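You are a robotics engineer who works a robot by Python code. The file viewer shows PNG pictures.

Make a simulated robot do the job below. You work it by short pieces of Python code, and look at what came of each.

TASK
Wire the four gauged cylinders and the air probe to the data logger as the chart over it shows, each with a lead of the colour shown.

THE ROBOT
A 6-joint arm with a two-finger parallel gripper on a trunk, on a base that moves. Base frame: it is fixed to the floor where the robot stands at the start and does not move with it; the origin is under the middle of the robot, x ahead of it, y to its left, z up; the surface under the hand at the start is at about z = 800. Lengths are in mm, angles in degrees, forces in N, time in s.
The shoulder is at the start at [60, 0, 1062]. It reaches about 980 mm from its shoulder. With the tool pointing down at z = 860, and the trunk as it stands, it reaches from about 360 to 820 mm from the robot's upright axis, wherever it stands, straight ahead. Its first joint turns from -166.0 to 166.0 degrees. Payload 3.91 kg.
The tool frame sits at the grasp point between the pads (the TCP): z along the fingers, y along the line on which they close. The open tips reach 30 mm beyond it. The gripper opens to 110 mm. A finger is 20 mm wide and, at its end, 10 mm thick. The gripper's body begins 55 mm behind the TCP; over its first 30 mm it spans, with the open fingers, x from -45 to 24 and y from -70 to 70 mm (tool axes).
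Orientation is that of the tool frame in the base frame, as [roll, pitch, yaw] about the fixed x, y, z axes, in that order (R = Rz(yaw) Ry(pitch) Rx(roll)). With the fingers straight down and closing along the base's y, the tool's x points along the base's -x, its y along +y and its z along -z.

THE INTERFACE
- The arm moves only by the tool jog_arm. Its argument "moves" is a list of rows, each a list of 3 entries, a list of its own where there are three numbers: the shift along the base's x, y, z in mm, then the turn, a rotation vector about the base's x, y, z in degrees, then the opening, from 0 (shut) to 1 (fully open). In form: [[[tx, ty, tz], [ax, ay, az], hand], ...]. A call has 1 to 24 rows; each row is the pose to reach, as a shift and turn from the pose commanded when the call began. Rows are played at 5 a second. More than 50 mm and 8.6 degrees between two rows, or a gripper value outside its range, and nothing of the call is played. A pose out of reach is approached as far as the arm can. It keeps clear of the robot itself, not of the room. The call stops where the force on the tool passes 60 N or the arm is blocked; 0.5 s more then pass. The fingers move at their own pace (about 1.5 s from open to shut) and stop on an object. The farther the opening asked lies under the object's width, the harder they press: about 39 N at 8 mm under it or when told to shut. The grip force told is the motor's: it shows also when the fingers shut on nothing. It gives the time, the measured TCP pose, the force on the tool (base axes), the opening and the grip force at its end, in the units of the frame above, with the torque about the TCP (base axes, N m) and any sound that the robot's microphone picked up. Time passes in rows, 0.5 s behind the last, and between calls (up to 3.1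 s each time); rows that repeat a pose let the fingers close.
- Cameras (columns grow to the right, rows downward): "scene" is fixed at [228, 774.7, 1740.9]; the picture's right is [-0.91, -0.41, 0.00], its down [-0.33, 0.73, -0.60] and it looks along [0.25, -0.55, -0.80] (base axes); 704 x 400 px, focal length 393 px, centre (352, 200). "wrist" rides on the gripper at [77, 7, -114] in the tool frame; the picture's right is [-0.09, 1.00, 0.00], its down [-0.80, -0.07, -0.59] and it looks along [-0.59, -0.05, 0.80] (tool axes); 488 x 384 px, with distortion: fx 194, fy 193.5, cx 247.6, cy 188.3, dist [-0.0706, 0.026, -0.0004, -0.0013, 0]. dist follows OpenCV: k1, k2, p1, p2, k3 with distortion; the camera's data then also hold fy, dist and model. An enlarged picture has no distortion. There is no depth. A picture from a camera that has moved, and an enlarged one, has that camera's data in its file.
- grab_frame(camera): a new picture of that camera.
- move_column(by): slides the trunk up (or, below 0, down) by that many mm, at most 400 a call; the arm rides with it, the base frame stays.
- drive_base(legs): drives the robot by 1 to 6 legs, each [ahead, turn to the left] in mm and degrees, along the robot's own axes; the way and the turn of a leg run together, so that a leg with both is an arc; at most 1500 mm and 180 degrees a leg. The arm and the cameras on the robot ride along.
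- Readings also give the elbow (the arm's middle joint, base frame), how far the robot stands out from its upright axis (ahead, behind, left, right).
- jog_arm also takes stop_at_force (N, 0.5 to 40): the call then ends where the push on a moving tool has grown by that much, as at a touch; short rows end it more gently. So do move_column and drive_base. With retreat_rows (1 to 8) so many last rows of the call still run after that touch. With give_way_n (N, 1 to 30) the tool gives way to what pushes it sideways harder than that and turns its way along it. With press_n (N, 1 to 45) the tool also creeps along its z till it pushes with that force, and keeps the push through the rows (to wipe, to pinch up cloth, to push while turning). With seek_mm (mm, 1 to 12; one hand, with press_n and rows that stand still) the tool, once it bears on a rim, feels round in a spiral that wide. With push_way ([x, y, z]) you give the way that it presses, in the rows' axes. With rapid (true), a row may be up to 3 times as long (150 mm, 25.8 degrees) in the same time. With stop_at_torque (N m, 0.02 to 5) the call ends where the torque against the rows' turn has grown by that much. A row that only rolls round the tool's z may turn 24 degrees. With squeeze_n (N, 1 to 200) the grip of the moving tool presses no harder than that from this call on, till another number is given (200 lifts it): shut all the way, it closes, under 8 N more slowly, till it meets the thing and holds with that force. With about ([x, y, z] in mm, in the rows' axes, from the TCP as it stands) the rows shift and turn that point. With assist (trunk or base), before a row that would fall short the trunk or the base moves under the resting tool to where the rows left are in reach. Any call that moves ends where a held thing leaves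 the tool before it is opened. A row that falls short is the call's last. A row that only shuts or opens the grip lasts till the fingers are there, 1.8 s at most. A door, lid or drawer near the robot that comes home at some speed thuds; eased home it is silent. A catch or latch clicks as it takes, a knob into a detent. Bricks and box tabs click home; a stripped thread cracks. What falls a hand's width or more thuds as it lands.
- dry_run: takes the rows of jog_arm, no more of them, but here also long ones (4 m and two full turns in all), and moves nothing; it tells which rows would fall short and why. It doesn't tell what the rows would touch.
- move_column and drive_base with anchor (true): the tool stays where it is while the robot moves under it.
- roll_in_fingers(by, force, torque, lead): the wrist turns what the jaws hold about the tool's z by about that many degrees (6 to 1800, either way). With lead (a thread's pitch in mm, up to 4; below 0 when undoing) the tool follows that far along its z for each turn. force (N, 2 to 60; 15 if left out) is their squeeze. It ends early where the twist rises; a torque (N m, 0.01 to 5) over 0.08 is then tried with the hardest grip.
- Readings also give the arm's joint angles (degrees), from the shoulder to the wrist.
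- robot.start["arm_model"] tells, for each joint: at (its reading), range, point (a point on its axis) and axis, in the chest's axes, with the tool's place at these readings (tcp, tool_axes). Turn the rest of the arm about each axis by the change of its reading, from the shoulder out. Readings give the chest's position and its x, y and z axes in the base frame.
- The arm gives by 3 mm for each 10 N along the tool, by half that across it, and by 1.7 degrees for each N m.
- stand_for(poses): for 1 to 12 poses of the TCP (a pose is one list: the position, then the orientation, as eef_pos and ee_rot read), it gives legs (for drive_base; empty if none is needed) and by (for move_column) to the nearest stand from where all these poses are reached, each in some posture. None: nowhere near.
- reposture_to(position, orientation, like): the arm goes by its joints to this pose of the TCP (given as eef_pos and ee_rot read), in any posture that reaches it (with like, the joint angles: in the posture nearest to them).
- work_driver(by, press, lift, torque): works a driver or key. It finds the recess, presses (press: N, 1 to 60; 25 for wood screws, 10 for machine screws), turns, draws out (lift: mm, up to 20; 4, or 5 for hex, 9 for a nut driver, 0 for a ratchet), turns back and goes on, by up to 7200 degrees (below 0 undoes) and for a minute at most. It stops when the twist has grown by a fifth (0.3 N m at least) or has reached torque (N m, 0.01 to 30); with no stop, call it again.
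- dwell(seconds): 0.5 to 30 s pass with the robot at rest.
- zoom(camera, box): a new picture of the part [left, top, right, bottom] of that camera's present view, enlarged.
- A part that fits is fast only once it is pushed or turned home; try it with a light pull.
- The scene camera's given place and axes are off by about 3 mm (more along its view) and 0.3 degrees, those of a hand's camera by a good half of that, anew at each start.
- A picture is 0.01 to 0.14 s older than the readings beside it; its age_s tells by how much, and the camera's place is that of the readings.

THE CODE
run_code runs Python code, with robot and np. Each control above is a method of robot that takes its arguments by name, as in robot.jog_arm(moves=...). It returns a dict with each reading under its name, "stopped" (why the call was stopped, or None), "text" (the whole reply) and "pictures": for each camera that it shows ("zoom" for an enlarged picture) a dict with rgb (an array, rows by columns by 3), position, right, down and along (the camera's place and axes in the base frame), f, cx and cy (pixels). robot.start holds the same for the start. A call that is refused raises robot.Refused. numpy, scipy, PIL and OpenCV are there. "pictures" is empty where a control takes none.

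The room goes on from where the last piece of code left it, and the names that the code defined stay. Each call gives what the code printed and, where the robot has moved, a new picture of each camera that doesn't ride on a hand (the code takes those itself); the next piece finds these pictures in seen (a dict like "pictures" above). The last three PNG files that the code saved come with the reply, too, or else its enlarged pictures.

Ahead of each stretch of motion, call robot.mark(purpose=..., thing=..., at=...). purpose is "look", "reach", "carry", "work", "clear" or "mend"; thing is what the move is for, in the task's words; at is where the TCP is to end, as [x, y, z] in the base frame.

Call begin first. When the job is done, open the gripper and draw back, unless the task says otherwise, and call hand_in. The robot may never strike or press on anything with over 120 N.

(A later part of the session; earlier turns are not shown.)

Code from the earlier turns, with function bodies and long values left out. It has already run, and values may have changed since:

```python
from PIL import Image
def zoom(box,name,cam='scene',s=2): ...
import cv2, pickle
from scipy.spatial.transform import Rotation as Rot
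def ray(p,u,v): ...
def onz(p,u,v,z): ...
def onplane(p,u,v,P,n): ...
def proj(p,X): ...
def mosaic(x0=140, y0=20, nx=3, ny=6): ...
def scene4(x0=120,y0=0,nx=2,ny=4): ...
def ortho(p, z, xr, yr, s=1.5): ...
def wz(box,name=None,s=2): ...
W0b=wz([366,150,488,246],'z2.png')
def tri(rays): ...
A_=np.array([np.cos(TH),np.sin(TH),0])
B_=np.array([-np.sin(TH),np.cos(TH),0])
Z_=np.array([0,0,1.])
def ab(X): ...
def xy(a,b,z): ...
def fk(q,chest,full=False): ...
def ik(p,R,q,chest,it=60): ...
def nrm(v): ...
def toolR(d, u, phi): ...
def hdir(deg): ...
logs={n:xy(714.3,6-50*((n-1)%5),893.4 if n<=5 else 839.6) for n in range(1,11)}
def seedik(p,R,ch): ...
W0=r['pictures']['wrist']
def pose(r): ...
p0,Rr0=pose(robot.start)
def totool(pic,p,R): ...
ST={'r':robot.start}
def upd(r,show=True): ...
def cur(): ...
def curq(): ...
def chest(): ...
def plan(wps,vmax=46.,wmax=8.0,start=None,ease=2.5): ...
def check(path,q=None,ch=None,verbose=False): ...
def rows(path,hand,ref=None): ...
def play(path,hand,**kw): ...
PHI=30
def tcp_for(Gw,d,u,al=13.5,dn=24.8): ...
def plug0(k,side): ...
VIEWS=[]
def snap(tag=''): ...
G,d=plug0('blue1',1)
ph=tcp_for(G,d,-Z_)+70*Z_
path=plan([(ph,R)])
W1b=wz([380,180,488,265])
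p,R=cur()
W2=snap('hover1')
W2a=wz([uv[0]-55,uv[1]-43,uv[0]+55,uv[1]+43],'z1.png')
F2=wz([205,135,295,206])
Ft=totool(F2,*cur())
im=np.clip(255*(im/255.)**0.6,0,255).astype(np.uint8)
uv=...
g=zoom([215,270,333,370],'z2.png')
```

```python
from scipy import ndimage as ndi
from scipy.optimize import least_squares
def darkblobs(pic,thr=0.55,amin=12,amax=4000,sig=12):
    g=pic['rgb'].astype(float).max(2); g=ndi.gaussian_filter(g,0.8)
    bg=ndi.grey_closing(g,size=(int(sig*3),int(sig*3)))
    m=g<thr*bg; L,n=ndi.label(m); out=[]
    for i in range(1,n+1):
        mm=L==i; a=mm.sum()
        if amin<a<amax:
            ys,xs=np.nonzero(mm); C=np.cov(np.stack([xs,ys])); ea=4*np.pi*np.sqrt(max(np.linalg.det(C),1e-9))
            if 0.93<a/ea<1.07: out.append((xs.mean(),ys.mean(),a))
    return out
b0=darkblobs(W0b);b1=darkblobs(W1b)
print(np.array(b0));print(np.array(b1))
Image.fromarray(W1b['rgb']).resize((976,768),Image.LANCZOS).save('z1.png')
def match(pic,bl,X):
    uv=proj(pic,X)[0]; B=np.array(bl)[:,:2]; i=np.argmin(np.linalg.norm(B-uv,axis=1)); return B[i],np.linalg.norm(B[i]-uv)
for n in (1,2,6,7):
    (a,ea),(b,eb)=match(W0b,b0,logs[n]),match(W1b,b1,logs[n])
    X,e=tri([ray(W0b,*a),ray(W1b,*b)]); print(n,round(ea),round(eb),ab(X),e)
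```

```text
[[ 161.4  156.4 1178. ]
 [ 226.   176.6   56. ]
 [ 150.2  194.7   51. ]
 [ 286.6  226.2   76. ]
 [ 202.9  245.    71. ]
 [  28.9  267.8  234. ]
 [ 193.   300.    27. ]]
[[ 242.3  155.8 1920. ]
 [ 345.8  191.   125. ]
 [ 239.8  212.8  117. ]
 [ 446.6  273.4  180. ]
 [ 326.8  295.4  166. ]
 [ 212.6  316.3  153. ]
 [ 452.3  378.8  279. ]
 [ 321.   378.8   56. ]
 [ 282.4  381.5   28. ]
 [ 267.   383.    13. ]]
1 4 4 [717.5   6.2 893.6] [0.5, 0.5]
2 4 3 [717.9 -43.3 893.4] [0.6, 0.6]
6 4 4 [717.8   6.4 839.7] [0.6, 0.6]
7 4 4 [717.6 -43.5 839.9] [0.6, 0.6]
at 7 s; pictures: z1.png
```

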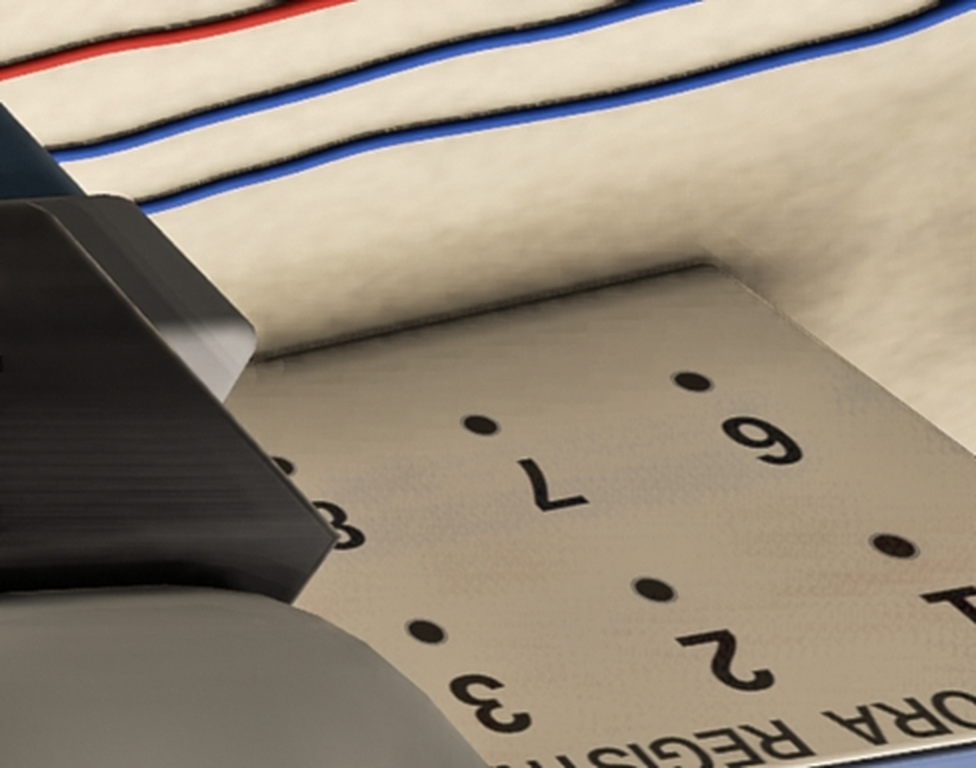

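```python
def cmask(rgb,col):
    f=ndi.gaussian_filter(rgb.astype(float),(0.7,0.7,0)); r_,g_,b_=f[...,0],f[...,1],f[...,2]
    if col.startswith('blue'): return (b_>1.45*g_+3)&(b_>1.7*r_+3)&(b_>28)
    if col.startswith('red'): return (r_>1.9*g_+3)&(r_>1.9*b_+3)&(r_>35)
    return (g_>1.35*r_+2)&(g_>1.3*b_+2)&(g_>25)
BL=30.;BR=7.
def basis(d):
    e1=nrm(np.cross(d,[0.3,0.2,1.]) if abs(d[2])<0.9 else np.cross(d,[1.,0,0])); return e1,np.cross(d,e1)
AN=np.linspace(0,2*np.pi,40,endpoint=False)
def sil(pic,C,d,L=BL,r=BR):
    e1,e2=basis(d); c=np.outer(np.cos(AN),e1)+np.outer(np.sin(AN),e2); k=0.6
    X=np.vstack([C+s*(L/2-k)*d+r*c for s in(1,-1)]+[C+s*(L/2)*d+(r-k)*c for s in(1,-1)])
    uv=proj(pic,X); h=cv2.convexHull(uv.astype(np.float32),returnPoints=False)[:,0]; return uv[h]
def sdist(poly,pts):
    e=np.roll(poly,-1,0)-poly; n=np.stack([e[:,1],-e[:,0]],1); n/=np.linalg.norm(n,axis=1)[:,None]+1e-12
    if np.mean(np.sum((poly-poly.mean(0))*n,1))<0: n=-n
    return (pts@n.T-np.sum(poly*n,1)).max(1)
def barrel_pts(pic,col,C):
    m=cmask(pic['rgb'],col); ppm=pic['f']/((C-pic['position'])@pic['along'])
    k=int(6.0*ppm)|1; ker=cv2.getStructuringElement(cv2.MORPH_ELLIPSE,(k,k))
    m=cv2.morphologyEx(m.astype(np.uint8),cv2.MORPH_CLOSE,cv2.getStructuringElement(cv2.MORPH_ELLIPSE,(int(1.2*ppm)|1,)*2))
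    m=ndi.binary_fill_holes(m).astype(np.uint8)
    o=cv2.morphologyEx(m,cv2.MORPH_OPEN,ker); L,n=ndi.label(o)
    uv=proj(pic,C)[0]; cs=np.array(ndi.center_of_mass(o,L,range(1,n+1)))[:,::-1]
    i=np.argmin(np.linalg.norm(cs-uv,axis=1))
    big=cv2.dilate((L==i+1).astype(np.uint8),cv2.getStructuringElement(cv2.MORPH_ELLIPSE,(int(9*ppm)|1,)*2))&m
    L2,_=ndi.label(big); lab=np.bincount(L2[L==i+1]).argmax(); big=(L2==lab).astype(np.uint8)
    c=max(cv2.findContours(big,cv2.RETR_EXTERNAL,cv2.CHAIN_APPROX_NONE)[0],key=len)[:,0].astype(float)
    hull=cv2.convexHull(c.astype(np.float32))[:,0].astype(float)
    c=c[sdist(hull,c)>-max(1.5,0.3*ppm)]
    return c,cs[i],ppm
def draw(pic,C,d,pts=None,s=2,extra=(),L=BL,r=BR):
    im=cv2.resize(pic['rgb'],None,fx=s,fy=s,interpolation=cv2.INTER_CUBIC); im=np.clip(255*(im/255.)**0.75,0,255).astype(np.uint8)
    if C is not None: cv2.polylines(im,[np.round((sil(pic,C,d,L,r)+0.5)*s-0.5).astype(np.int32)],True,(255,255,0),1)
    if pts is not None:
        for u,v in pts[::4]: cv2.circle(im,(int((u+.5)*s),int((v+.5)*s)),1,(0,255,255),-1)
    for X in extra:
        u,v=proj(pic,X)[0]; cv2.drawMarker(im,(int((u+.5)*s),int((v+.5)*s)),(255,0,255),cv2.MARKER_CROSS,10,1)
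    return im
def fit_table(pic,col,C0,d0,z,free=False):
    pts,cen,ppm=barrel_pts(pic,col,C0); C=onz(pic,*cen,z); y0=np.arctan2(d0[1],d0[0])
    def mk(x): return np.array([x[0],x[1],z]),np.array([np.cos(x[2]),np.sin(x[2]),0])
    def f(x): return sdist(sil(pic,*mk(x),*( (x[3],x[4]) if free else (BL,BR))),pts)+0.5
    x0=[C[0],C[1],y0]+([BL,BR] if free else [])
    s=least_squares(f,x0,loss='soft_l1',f_scale=1.0,x_scale=[1,1,0.05]+([1,1] if free else []),diff_step=None)
    return (*mk(s.x),pts,float(np.sqrt(np.mean(s.fun**2))/ppm),s.x[3:])
for z in (806,809):
    C,dd,pts,e,x=fit_table(W2a,'blue',G,d,z,True); print(z,ab(C),np.degrees(np.arctan2(dd@B_,dd@A_)),e,np.round(x,2).tolist())
Image.fromarray(draw(W2a,C,dd,pts,L=x[0],r=x[1])).save('z1.png')
print(ab(onplane(W1b,356,131.5,xy(717.7,0,0),A_)))
```

```text
806 [652.1 448.7 806. ] 88.40360709781943 0.12457420169641206 [30.76, 6.61]
809 [651.9 446.1 809. ] 88.40360690987383 0.1245741925525581 [30.2, 6.49]
[717.7  39.1 804.7]
at 7 s; pictures: z1.png
```

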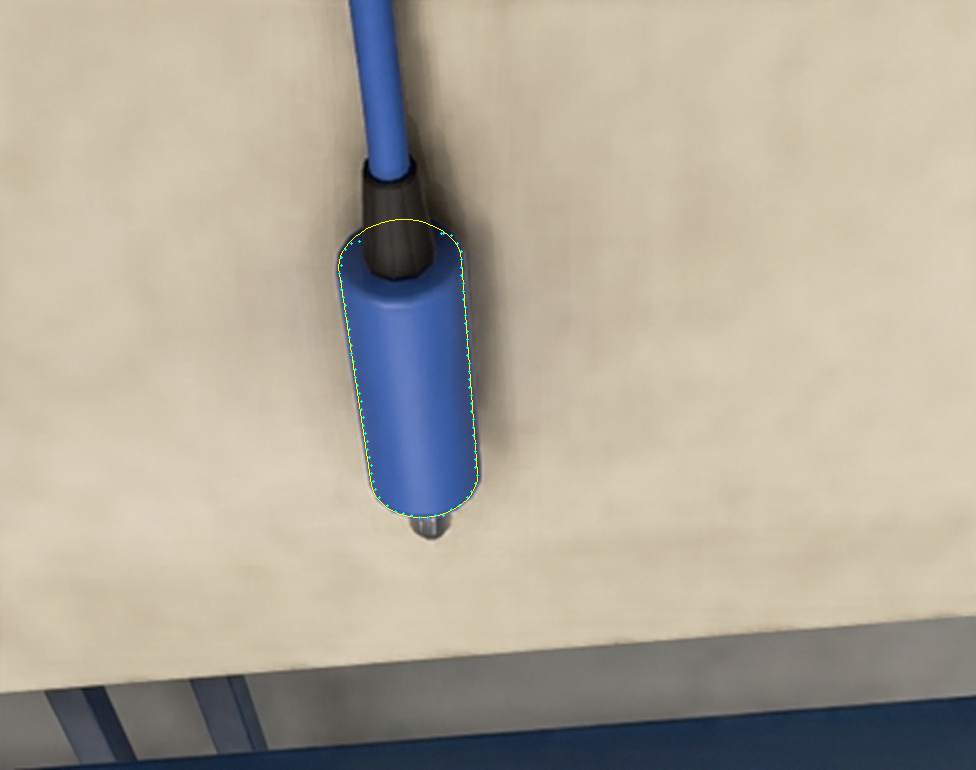

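```python
BR=6.6
C,dd,pts,e,x=fit_table(W2a,'blue',G,d,808.5); print(ab(C),e)
R=toolR(dd,-Z_,PHI); pt=tcp_for(C,dd,-Z_)
path=plan([(pt+np.array([0,0,30]),R),(pt+np.array([0,0,3.5]),R)],vmax=22)
robot.mark(purpose='reach',thing='blue lead, plug for logger channel 6',at=pt.tolist())
play(path,26/110)
print(ab(pt),ST['r']['ee_rot'],Rot.from_matrix(R).as_euler('xyz',degrees=True))
p,Rc=cur()
rr=upd(robot.jog_arm(moves=[[[0,0,-0.8*i],[0,0,0],26/110] for i in range(1,13)],stop_at_force=2.5))
print(rr['text'])
W3=snap('down1'); W3a=wz([205,120,295,191],'z1.png')
```

```text
[651.9 446.6 808.5] 0.1451995088910871
t 8.3 ab [654.4 433.3 834. ] F [ 0.7 -0.2 -0.4] w 26.1 g 0.0 q [-45.3, 53.9, 0.0, 65.2, 34.2, 49.4, -78.5] stop None
    joints allow a turn about the tool's z of: [250.0, -90.0]
[651.5 433.1 833.3] [180.0, 30.1, -76.4] [-180.    30.   -76.5]
t 10.3 ab [652.1 434.  831.1] F [0.5 0.3 2. ] w 26.1 g 0.4 q [-45.4, 54.0, 0.0, 65.6, 34.5, 48.9, -78.8] stop stopped in row 8: the force on the tool changed by as much as was asked; the commanded pose now lies on the row's line, as far along as the tool got
    joints allow a turn about the tool's z of: [250.0, -90.0] | stopped in row 8: the force on the tool changed by as much as was asked; the commanded pose now lies on the row's line, as far along as the tool got
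time_s: 10.3
eef_pos: [516.5, 588.9, 831.1]
ee_rot: [-179.9, 30.1, -76.4]
contact_force: [0.4, 0.4, 2.0]
wrist_torque: [0.03, -0.01, -0.02]
width: 26.1
grasp_force: 0.4
joint angles: [-45.4, 54.0, 0.0, 65.6, 34.5, 48.9, -78.8]
elbow: [303.5, 246.1, 1159.2]
joints allow a turn about the tool's z of: [250.0, -90.0]
trunk travel left (down, up): [-380.0, 230.0]
robot x, y, heading: [-2.1, -1.4, 0.1]
stands out: [600.0, 260.0, 616.0, 263.0]
chest position: [-0.1, -0.7, 953.9]
chest axes: [[1.0, 0.0, -0.0001], [0.0, 1.0, 0.0], [0.0001, 0.0, 1.0]]
stopped in row 8: the force on the tool changed by as much as was asked; the commanded pose now lies on the row's line, as far along as the tool got
at 10 s; pictures: scene, z1.png
```

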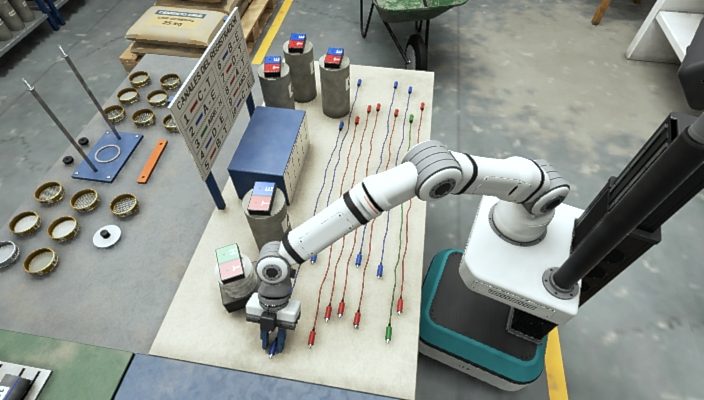

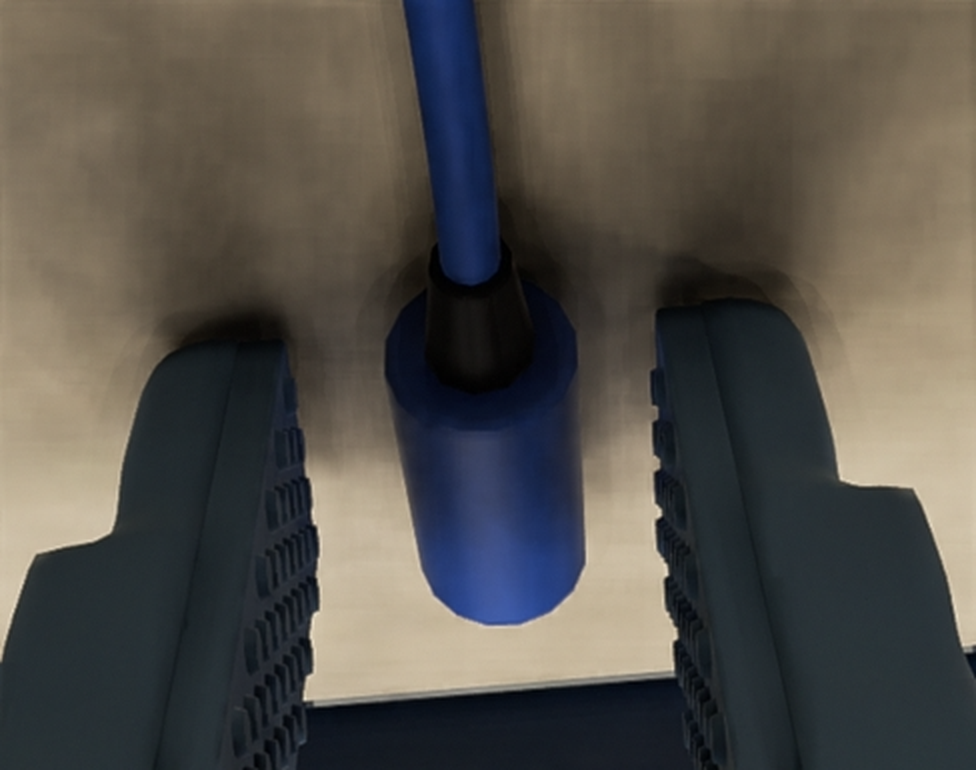

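```python
def chroma(rgb,col):
    f=rgb.astype(np.float32); r_,g_,b_=f[...,0],f[...,1],f[...,2]
    s={'b':b_-(r_+g_)/2,'r':r_-(g_+b_)/2,'g':g_-(r_+b_)/2}[col[0]]
    return cv2.GaussianBlur(s,(0,0),1.0)
def edge_pts(pic,col,C,d,win=1.0,L=None,r=None,skip=None):
    L=L or BL; r=r or BR
    S=chroma(pic['rgb'],col); poly=sil(pic,C,d,L,r); ppm=pic['f']/((C-pic['position'])@pic['along'])
    P=np.vstack([poly,poly[:1]]); sl=np.r_[0,np.cumsum(np.linalg.norm(np.diff(P,axis=0),axis=1))]
    t=np.linspace(0,sl[-1],160,endpoint=False); f=lambda t:np.stack([np.interp(t%sl[-1],sl,P[:,0]),np.interp(t%sl[-1],sl,P[:,1])],1)
    Q=f(t); T=f(t+2)-f(t-2); N=np.stack([T[:,1],-T[:,0]],1); N/=np.linalg.norm(N,axis=1)[:,None]
    if np.mean(np.sum((Q-Q.mean(0))*N,1))<0: N=-N
    o=np.arange(-win*ppm-1,win*ppm+1.01,0.25); X=Q[:,None]+o[None,:,None]*N[:,None]
    V=ndi.map_coordinates(S,[X[...,1],X[...,0]],order=1,mode='nearest'); D=V[:,:-8]-V[:,8:]
    i=D.argmax(1); g=D.max(1); ok=(g>5)&(i>0)&(i<D.shape[1]-1)
    pts=Q+(o[4:-4][i])[:,None]*N
    # leave out the part behind the boot / cable
    bp=sil(pic,C-d*(L/2+15),d,30,4.3); ok&=sdist(bp,pts)>0
    return pts[ok],np.clip(g[ok]/15,0.3,1)
def refine(pic,col,mk,x0,xs,prior=None,wins=(1.5,0.8,0.5)):
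    x=np.array(x0,float)
    for w in wins:
        m=mk(x); pts,wt=edge_pts(pic,col,m[0],m[1],w,*m[2:])
        ppm=pic['f']/((m[0]-pic['position'])@pic['along'])
        def f(y):
            e=sdist(sil(pic,*mk(y)),pts)*wt/ppm/0.12
            return e if prior is None else np.r_[e,prior(y)]
        s=least_squares(f,x,loss='cauchy',f_scale=1.5,x_scale=xs,diff_step=None); x=s.x
    return x,pts,float(np.median(np.abs(sdist(sil(pic,*mk(x)),pts)))/ppm)
res={}
for nm,pic in (('W2',W2a),('W3',W3a)):
    for z in (806,808):
        mk=lambda x:(np.array([x[0],x[1],z]),np.array([np.cos(x[2]),np.sin(x[2]),0]),x[3],x[4])
        C0=onz(pic,*proj(pic,C)[0],z) if nm=='W2' else onz(pic,492/2,455/2,z)
        x,pts,e=refine(pic,'blue',mk,[C0[0],C0[1],np.arctan2(dd[1],dd[0]),30,6.9],[1,1,.05,1,1],wins=(2.5,1.5,0.8,0.5))
        print(nm,z,np.round(ab(mk(x)[0]),2).tolist(),np.degrees(x[2]).round(1),x[3:].round(2).tolist(),round(e,3))
    Image.fromarray(draw(pic,*mk(x)[:2],pts,L=x[3],r=x[4])).save(nm+'.png')
print(ab(W2['position']),ab(W3['position']),ab(W3['position']-W2['position']),'cmd',ab(pt+[0,0,3.5]-W2['tcp'][0]))
print(totool(W3,*cur())['position'])
```

```text
W2 806 [652.07, 448.51, 806.0] 103.6 [30.75, 6.89] 0.04
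W2 808 [651.88, 446.75, 808.0] 103.6 [30.38, 6.81] 0.043
W3 806 [652.3, 449.49, 806.0] 103.6 [30.89, 6.95] 0.031
W3 808 [652.11, 446.18, 808.0] 103.6 [30.21, 6.79] 0.036
[637.5 309.9 964.7] [644.5 309.3 890.8] [  7.   -0.6 -73.9] cmd [ 10.3  -1.1 -68.5]
[  78.1    4.1 -114.3]
at 10 s; pictures: W2.png, W3.png
```

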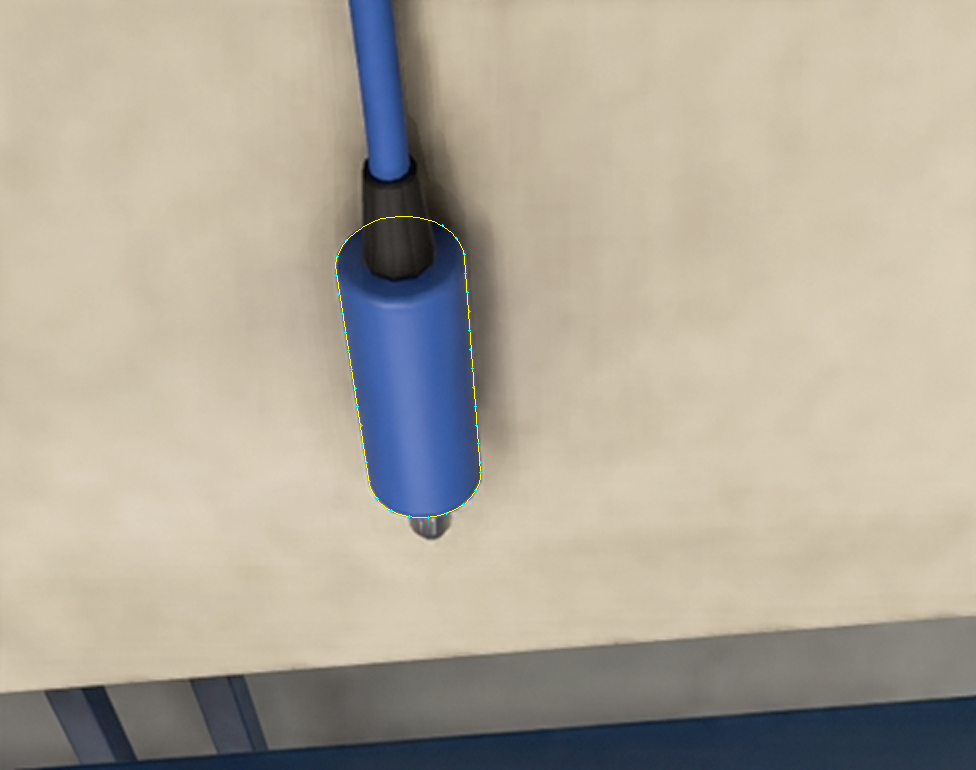

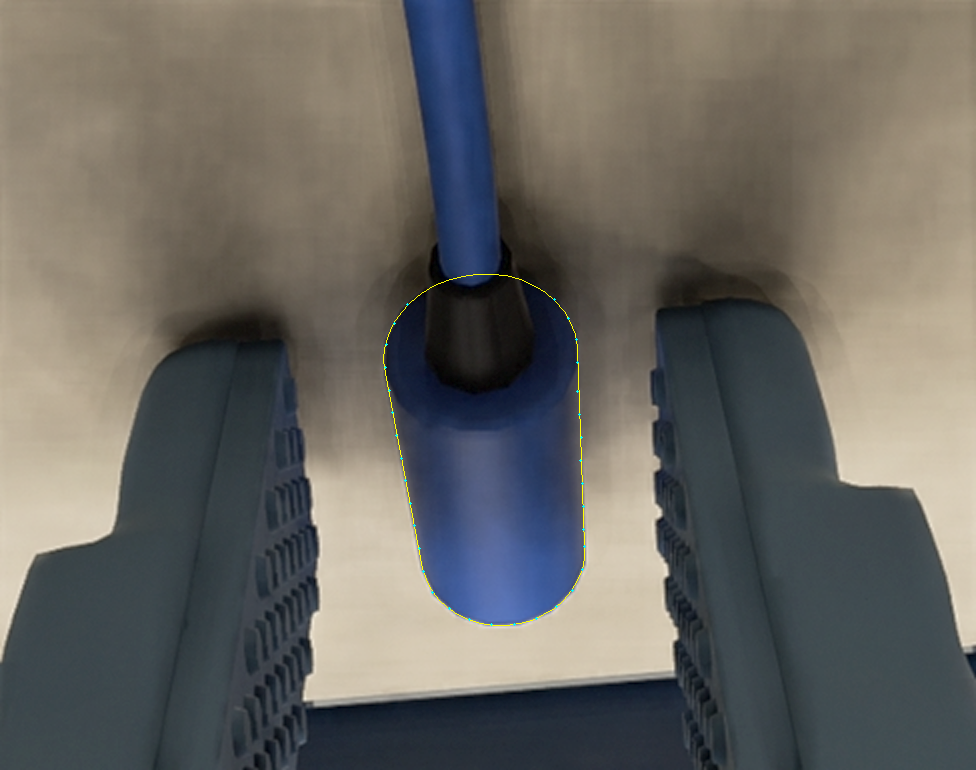

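```python
BL,BR=30.5,6.84; ZP=807.3
CT=np.array([77,5.2,-114.])
_al=nrm([-0.5927,-0.0521,0.8037]); _ri=np.array([-0.0868,0.9962,0.0003]); _ri=nrm(_ri-_al*(_al@_ri)); CR=np.stack([_ri,np.cross(_al,_ri),_al],1)
def campose(pic):
    M=np.stack([pic['right'],pic['down'],pic['along']],1); U,_,Vt=np.linalg.svd(M); R=U@Vt@CR.T
    return np.array(pic['position'])-R@CT,R
def cur():
    if ST.get('for') is not ST['r']:
        ST['pic']=robot.grab_frame(camera='wrist')['pictures']['wrist']; ST['pose']=campose(ST['pic']); ST['for']=ST['r']
    return ST['pose']
p,R=cur(); print(ab(p),Rot.from_matrix(R).as_euler('xyz',degrees=True))
mk=lambda x:(np.array([x[0],x[1],ZP]),np.array([np.cos(x[2]),np.sin(x[2]),0]))
x,pts,e=refine(W3a,'blue',mk,[C[0],C[1],np.arctan2(dd[1],dd[0])],[1,1,.05],wins=(2.5,1.5,0.8,0.5))
print('G tool',R.T@(mk(x)[0]-p),np.round(R.T@mk(x)[1],3).tolist())
# --- collision model
def boxpts(x,y,z,n=4):
    g=np.array(np.meshgrid(np.linspace(*x,n),np.linspace(*y,n+1),np.linspace(*z,n))).reshape(3,-1).T; return g
ring=np.array([[np.cos(t),np.sin(t),0] for t in np.linspace(0,2*np.pi,12,endpoint=False)])
HP={'fing':np.vstack([boxpts((-10,10),(-23,23),(-55,28),5)]),'body':boxpts((-24,24),(-55,55),(-105,-55)),'box':boxpts((-45,-24),(-18,18),(-105,-65)),'cam':boxpts((72,106),(-10,22),(-142,-103)),
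    'wrist':np.vstack([ring*rr+[0,0,z] for z,rr in((-110,36),(-135,42),(-170,46),(-205,55),(-245,45))])}
def sd_box(P,lo,hi):
    q=np.maximum(np.array(lo)-P,P-np.array(hi)); return np.linalg.norm(np.maximum(q,0),axis=1)+np.minimum(q.max(1),0)
def sd_cyl(P,c,r,top):
    q=np.stack([np.linalg.norm(P[:,:2]-c,axis=1)-r,P[:,2]-top],1); return np.linalg.norm(np.maximum(q,0),axis=1)+np.minimum(q.max(1),0)
CY={'A':(735,182),'B':(842,-329),'C':(665,-405),'D':(802,-468)}
def clear(path,extra=None,skip=()):
    best={}
    for i,(p,R) in enumerate(path):
        for nm,H in list(HP.items())+([('plug',extra)] if extra is not None else []):
            X=H@R.T+p; P=np.stack([X@A_,X@B_,X[:,2]],1)
            D={'logger':sd_box(P,(717,-228,700),(870,40,940)),'chart':sd_box(P,(885,-330,700),(930,140,1300)),'air':np.minimum(sd_cyl(P,(765,320),48,965),sd_cyl(P,(762,318),66,850))}
            if nm not in('fing','plug'): D['table']=P[:,2]-800
            for k,c in CY.items(): D[k]=sd_cyl(P,c,50,1020)
            for k,v in D.items():
                if (nm,k) not in best or v.min()<best[(nm,k)][0]: best[(nm,k)]=(round(float(v.min())),i)
    o=sorted([(v[0],k,v[1]) for k,v in best.items()])[:5]; print('clear',o); return o[0][0]
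logs={n:xy(717.7,6.3-50*((n-1)%5),893.5 if n<=5 else 839.8) for n in range(1,11)}
GT=np.array([0.7,0,28.2]); DT=np.array([-np.cos(np.radians(PHI)),0,np.sin(np.radians(PHI))])
def at(Gw,R): return (Gw-R@GT,R)
def yawR(deg): return toolR(hdir(deg),-Z_,PHI)
RL=yawR(0)
pre=at(logs[6]-(15+10+22)*A_+8*Z_,RL)
path=plan([(p+xy(-12,-12,35),R),at(xy(575,310,900),yawR(75)),at(xy(570,130,900),yawR(35)),pre],start=(p+[0,0,0.8],R))
check(path); clear(path)
```

```text
[652.6 432.9 830.8] [179.9  30.1 -76.4]
G tool [-0.6  0.8 27.5] [-0.865, -0.003, 0.501]
rows 16 qmin [-45.4  13.9  65.6  -5.6  13.3 -79.1] qmax [-17.7  54.  120.6  39.5  49.9   7.7] max step [ 3.   7.   9.2 11.6  4.1 16.6] err 0.0
clear [(24, ('body', 'air'), 0), (35, ('wrist', 'air'), 0), (37, ('fing', 'logger'), 15), (55, ('box', 'logger'), 15), (55, ('cam', 'air'), 0)]
at 10 s; pictures: none, as the robot has not moved
```

```python
robot.mark(purpose='reach',thing='blue lead, plug for logger channel 6',at=(p+[0,0,0.6]).tolist())
play([(p+[0,0,0.6],R)]*2,[26/110,0])
robot.mark(purpose='carry',thing='blue lead to logger channel 6',at=pre[0].tolist())
play(path,0)
W4=snap('pre6'); print(ab(cur()[0]-pre[0]),np.degrees(Rot.from_matrix(cur()[1]@pre[1].T).as_rotvec()))
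Image.fromarray(W4['rgb']).resize((976,768),Image.LANCZOS).save('w.png')
W4a=wz([205,130,295,201],'z1.png')
```

```text
t 11.2 ab [652.2 434.  831.1] F [ 0.3 -0.6  1.7] w 12.6 g 38.5 q [-45.4, 54.1, 0.0, 65.6, 34.4, 48.9, -78.8] stop None
    joints allow a turn about the tool's z of: [250.0, -90.0]
t 14.8 ab [659.6   5.5 874.5] F [-0.4 -0.1 -0.2] w 12.6 g 38.8 q [-17.5, 27.1, 0.0, 109.2, -5.3, 13.8, 7.4] stop None
    joints allow a turn about the tool's z of: [160.0, -180.0]
[ 2.3 -0.   2. ] [ 0.   0.1 -0.2]
at 16 s; pictures: scene, w.png, z1.png
```

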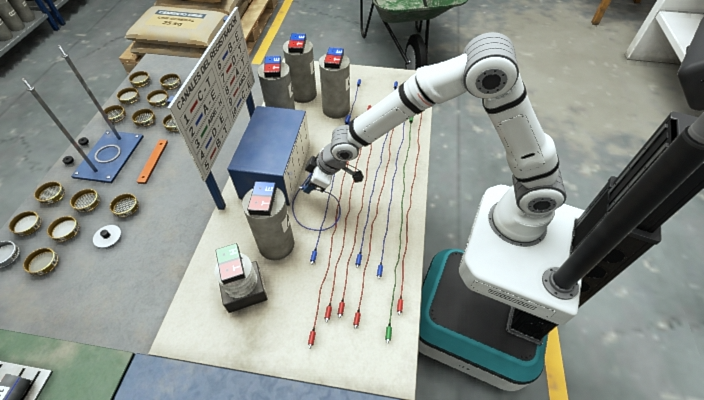

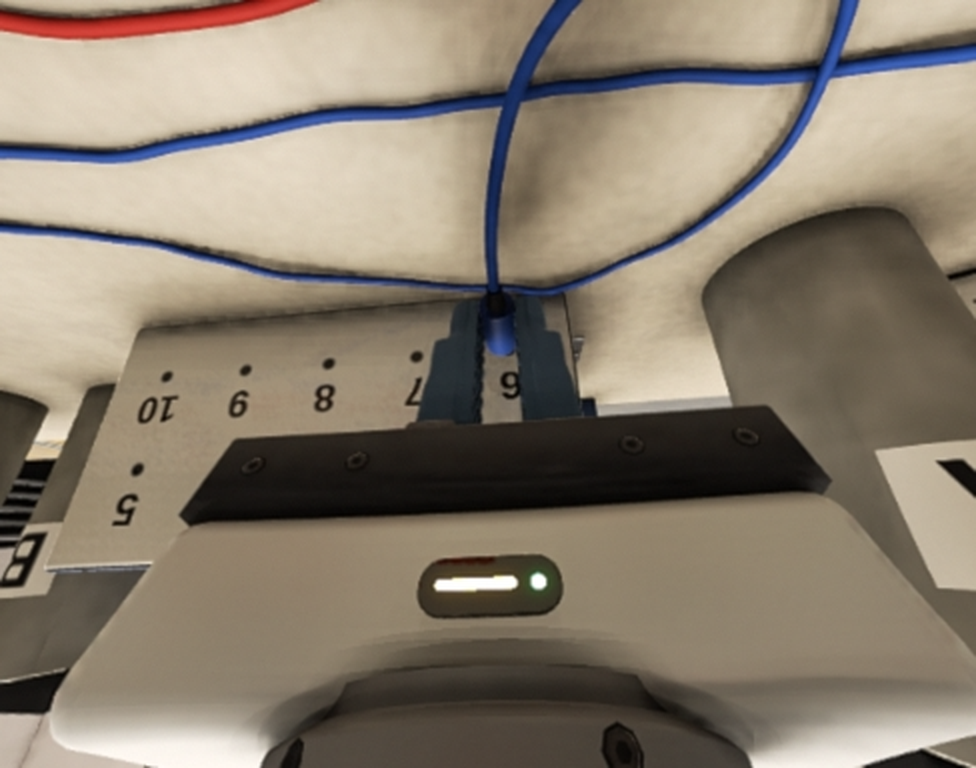

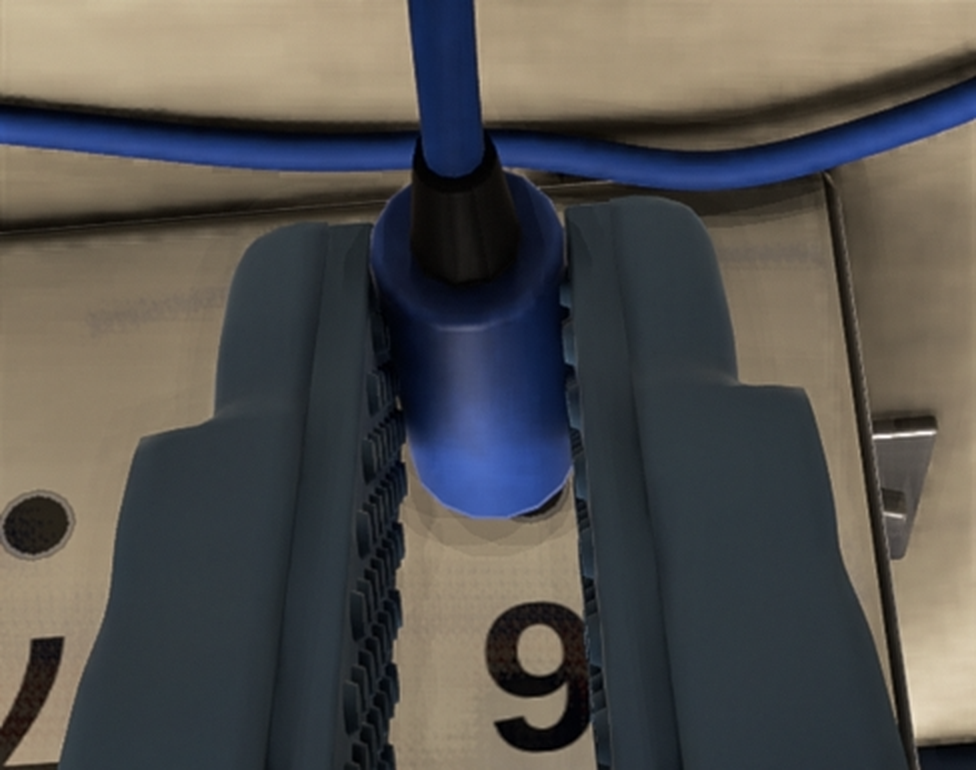

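```python
def zoomat(X,half=41,cam='wrist',base=None):
    base=base or (cur() and ST['pic']); uv=proj(base,X)[0]; h=half*384/488
    u=np.clip(uv[0],half,488-half); v=np.clip(uv[1],h,384-h)
    return robot.zoom(camera='wrist',box=[int(round(u-half)),int(round(v-h)),int(round(u+half)),int(round(v+h))])['pictures']['zoom']
def find_hole(pic,X,n,rad=4.0,search=7.):
    """rectify the plane round X, find the dark disc, return its pixel and quality"""
    e1,e2=basis(n); s=8.; w=int((search+rad+3)*s); g=np.arange(-w,w+1)/s
    U,V=np.meshgrid(g,g); uv=proj(pic,X+U.reshape(-1,1)*e1+V.reshape(-1,1)*e2).astype(np.float32).reshape(*U.shape,2)
    im=cv2.remap(pic['rgb'],uv[...,0],uv[...,1],cv2.INTER_LINEAR,borderMode=cv2.BORDER_REPLICATE).astype(np.float32)
    G_=cv2.GaussianBlur(im.max(2),(0,0),1.5)
    th=np.linspace(0,2*np.pi,48,endpoint=False); k=int((rad+2.5)*s); yy,xx=np.mgrid[-k:k+1,-k:k+1]; rr=np.hypot(xx,yy)/s
    T=np.where(rr<rad-0.6,-1/np.sum(rr<rad-0.6),np.where((rr>rad+0.3)&(rr<rad+2.2),1/np.sum((rr>rad+0.3)&(rr<rad+2.2)),0)).astype(np.float32)
    M=cv2.filter2D(G_,-1,T); M[np.hypot(U,V)>search]=-1e9
    j,i=np.unravel_index(M.argmax(),M.shape); c=np.array([i,j],float); r=rad*s
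    for it in range(3):
        o=np.arange(r-1.1*s,r+1.1*s,0.25); Px=c[0]+np.outer(np.cos(th),o); Py=c[1]+np.outer(np.sin(th),o)
        Vv=ndi.map_coordinates(G_,[Py,Px],order=1); D=Vv[:,8:]-Vv[:,:-8]; ii=D.argmax(1); ro=o[4:-4][ii]
        E=c+np.stack([np.cos(th),np.sin(th)],1)*ro[:,None]
        f=lambda x:np.linalg.norm(E-x[:2],axis=1)-x[2]
        so=least_squares(f,[*c,r],loss='cauchy',f_scale=0.7); c=so.x[:2]; r=so.x[2]
    inl=np.mean(np.abs(so.fun)<1.6)
    P=X+(c[0]-w)/s*e1+(c[1]-w)/s*e2
    return dict(P=P,r=r/s,inl=inl,con=float(M.max()),ray=(np.array(pic['position']),nrm(P-pic['position'])),im=im.astype(np.uint8),c=c)
OBS=[]
H={}
for n in (7,8,9,10,5):
    z=zoomat(logs[n]); h=find_hole(z,logs[n],A_,3.3); H[n]=h; print(n,ab(h['P']),round(h['r'],2),round(h['inl'],2),round(h['con']))
Image.fromarray(np.hstack([h['im'] for h in H.values()])).save('z2.png')
for n,pic in ((7,W1b),(7,W0b),(6,W1b),(1,W1b),(2,W1b),(3,W1b)):
    h=find_hole(pic,logs[n],A_,3.3); print('old',n,ab(h['P']),round(h['r'],2), *( (ab(tri([h['ray'],H[n]['ray']])[0]),tri([h['ray'],H[n]['ray']])[1]) if n in H else ()))
def fit_hand(col,save='z1.png',pic=None,g0=None):
    pic=pic or wz([205,130,295,201]); T=totool(pic,*cur()); UT=np.cross([0,1.,0],DT)
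    if UT[2]<0: UT=-UT
    g0=GT if g0 is None else g0
    mk=lambda x:(g0+x[0]*DT+x[1]*UT+np.array([0,x[2],0]),nrm(DT+x[3]*UT+np.array([0,x[4],0])))
    best=None
    for a0 in (-4,0,4):
        x,pts,e=refine(T,col,mk,[a0,0,0,0,0],[1,1,1,.05,.05],prior=lambda x:np.array([x[1]/1.0,x[3]/0.01,x[4]/0.02]),wins=(2.,1.2,0.7,0.5))
        sc=np.sum(np.abs(sdist(sil(T,*mk(x)),pts))<1.0)
        if best is None or sc>best[0]: best=(sc,x,pts,e)
    sc,x,pts,e=best
    print('in hand: along %.2f down %.2f y %.2f pitch %.1f yaw %.1f'%(x[0],x[1],x[2],np.degrees(x[3]),np.degrees(x[4])),'n',sc,len(pts),'e %.3f'%e)
    if save: Image.fromarray(draw(T,*mk(x),pts)).save(save)
    return mk(x)
g,dt=fit_hand('blue',pic=W4a)
```

```text
7 [717.7 -40.8 840.3] 3.2 1.0 114
8 [717.7 -90.  840.4] 3.19 1.0 121
9 [ 717.7 -139.2  840.4] 3.19 1.0 119
10 [ 717.7 -188.1  840.5] 3.18 1.0 124
5 [ 717.7 -188.1  893.7] 3.19 1.0 123
old 7 [717.7 -42.8 839.6] 3.3 [719.8 -41.5 838.7] [0.4, 0.4]
old 7 [717.7 -44.1 840. ] 3.34 [720.9 -42.  837.9] [0.6, 0.6]
old 6 [717.7   7.1 839.5] 3.26
old 1 [717.7   7.  893.2] 3.25
old 2 [717.7 -42.8 893.3] 3.3
old 3 [717.7 -92.6 893.4] 3.28
in hand: along 4.92 down 1.12 y -0.14 pitch -3.3 yaw 0.5 n 78 97 e 0.048
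at 16 s; pictures: z2.png, z1.png
```

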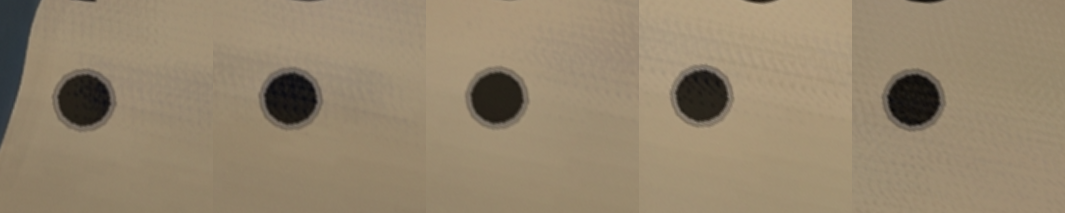

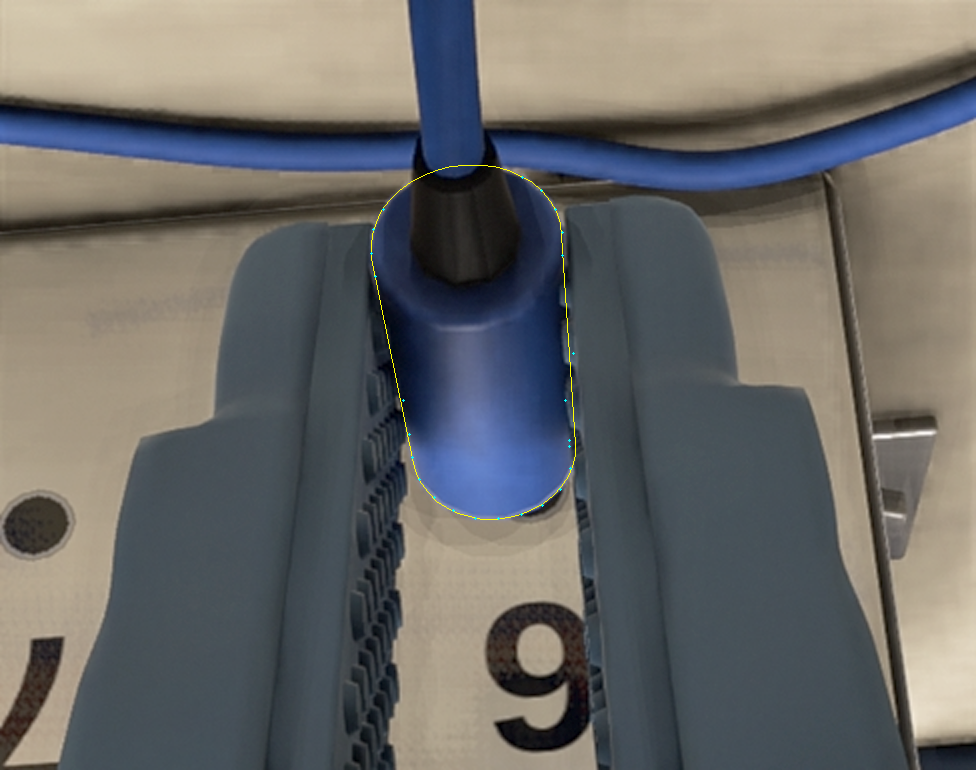

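```python
def grid(x):
    n=hdir(x[3]); t=np.cross(Z_,n); O=xy(x[0],x[1],x[2])
    return {k:O-50*((k-1)%5)*t+(x[4] if k<=5 else 0)*Z_ for k in range(1,11)},n
def fit_grid(H,x0,sig=(3,3,3,1,1)):
    def f(x):
        Gd,n=grid(x); e=[np.cross(Gd[k]-h['ray'][0],h['ray'][1])/0.08 for k,h in H.items()]
        return np.r_[np.concatenate(e),(x-x0)/np.array(sig)]
    s=least_squares(f,x0); print('grid',s.x.round(2).tolist(),'rms %.2f'%(0.08*np.sqrt(np.mean(s.fun[:-5]**2)*3))); return s.x
GX=fit_grid(H,np.array([720.5,8,839,0,54.]))
Gd,nL=grid(GX)
UT=np.array([np.sin(np.radians(PHI)),0,np.cos(np.radians(PHI))])
def fit_hand(col,dn,save='z1.png',pic=None):
    """dn: known offset of the plug axis along UT from GT (from the grasp height)"""
    pic=pic or wz([205,130,295,201]); T=totool(pic,*cur())
    mk=lambda x:(GT+x[0]*DT+(dn+x[1])*UT+np.array([0,x[2],0]),nrm(DT+x[3]*UT+np.array([0,x[4],0])))
    best=None
    for a0 in (-5,0,5):
        x,pts,e=refine(T,col,mk,[a0,0,0,0,0],[1,1,1,.05,.05],prior=lambda x:np.array([x[1]/0.05,x[3]/0.003,x[4]/0.01]).clip(-50,50),wins=(2.,1.2,0.7,0.5)) if False else refine2(T,col,mk,[a0,0,0,0,0])
        sc=np.sum(np.abs(sdist(sil(T,*mk(x)),pts))<1.0)
        if best is None or sc>best[0]: best=(sc,x,pts,e)
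    sc,x,pts,e=best
    print('in hand: along %.2f down %.2f y %.2f pitch %.1f yaw %.1f'%(x[0],dn+x[1],x[2],np.degrees(x[3]),np.degrees(x[4])),'n',sc,len(pts),'e %.3f'%e)
    if save: Image.fromarray(draw(T,*mk(x),pts)).save(save)
    return mk(x)
def refine2(pic,col,mk,x0,wins=(2.,1.2,0.7,0.5),sig=(9,0.1,2,0.006,0.02)):
    x=np.array(x0,float)
    for w in wins:
        m=mk(x); pts,wt=edge_pts(pic,col,m[0],m[1],w); ppm=pic['f']/((m[0]-pic['position'])@pic['along'])
        def f(y):
            e=sdist(sil(pic,*mk(y)),pts)*wt/ppm/0.2
            return np.r_[np.sign(e)*np.sqrt(np.log1p(e*e)),y/np.array(sig)]
        x=least_squares(f,x,x_scale=[1,1,1,.05,.05]).x
    return x,pts,float(np.median(np.abs(sdist(sil(pic,*mk(x)),pts)))/ppm)
dn=(np.array([-0.6,0,27.5])-GT)@UT
g,dt=fit_hand('blue',dn,pic=W4a)
PIN=10.
def ins_pose(S,n,R,g,dt,gap):
    """TCP pose with the barrel's front face `gap` short of the socket mouth S, pin along n"""
    return (S-n*gap-R@(g+dt*BL/2),R)
RL=toolR(nL,-Z_,PHI)
a1=ins_pose(Gd[6],nL,RL,g,dt,PIN+12); a2=ins_pose(Gd[6],nL,RL,g,dt,PIN+3)
path=plan([a1,a2],vmax=9)
robot.mark(purpose='carry',thing='blue lead to logger channel 6',at=ins_pose(Gd[6],nL,RL,g,dt,0)[0].tolist())
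play(path,0); print('off',ab(cur()[0]-a2[0]))
W5a=wz([205,130,295,201]); Image.fromarray(draw(W5a,None,None,extra=[Gd[6],Gd[7]])).save('z2.png')
z=zoom([282,172,342,206],'z3.png')
```

```text
grid [720.26, 8.36, 838.83, 0.18, 54.1] rms 0.04
in hand: along 1.26 down -1.24 y 0.05 pitch -0.3 yaw 0.5 n 69 91 e 0.077
t 16.9 ab [676.3   8.  860.6] F [ 0.7 -0.6  0.2] w 12.6 g 38.4 q [-17.8, 30.2, 0.0, 106.2, -6.0, 13.6, 8.3] stop None
    joints allow a turn about the tool's z of: [160.0, -180.0]
off [ 0.2  2.2 -2.3]
z3.png {'f': 4611.2, 'cx': 821.3, 'cy': 329.1} (400, 704, 3)
at 17 s; pictures: scene, z1.png, z2.png, z3.png
```

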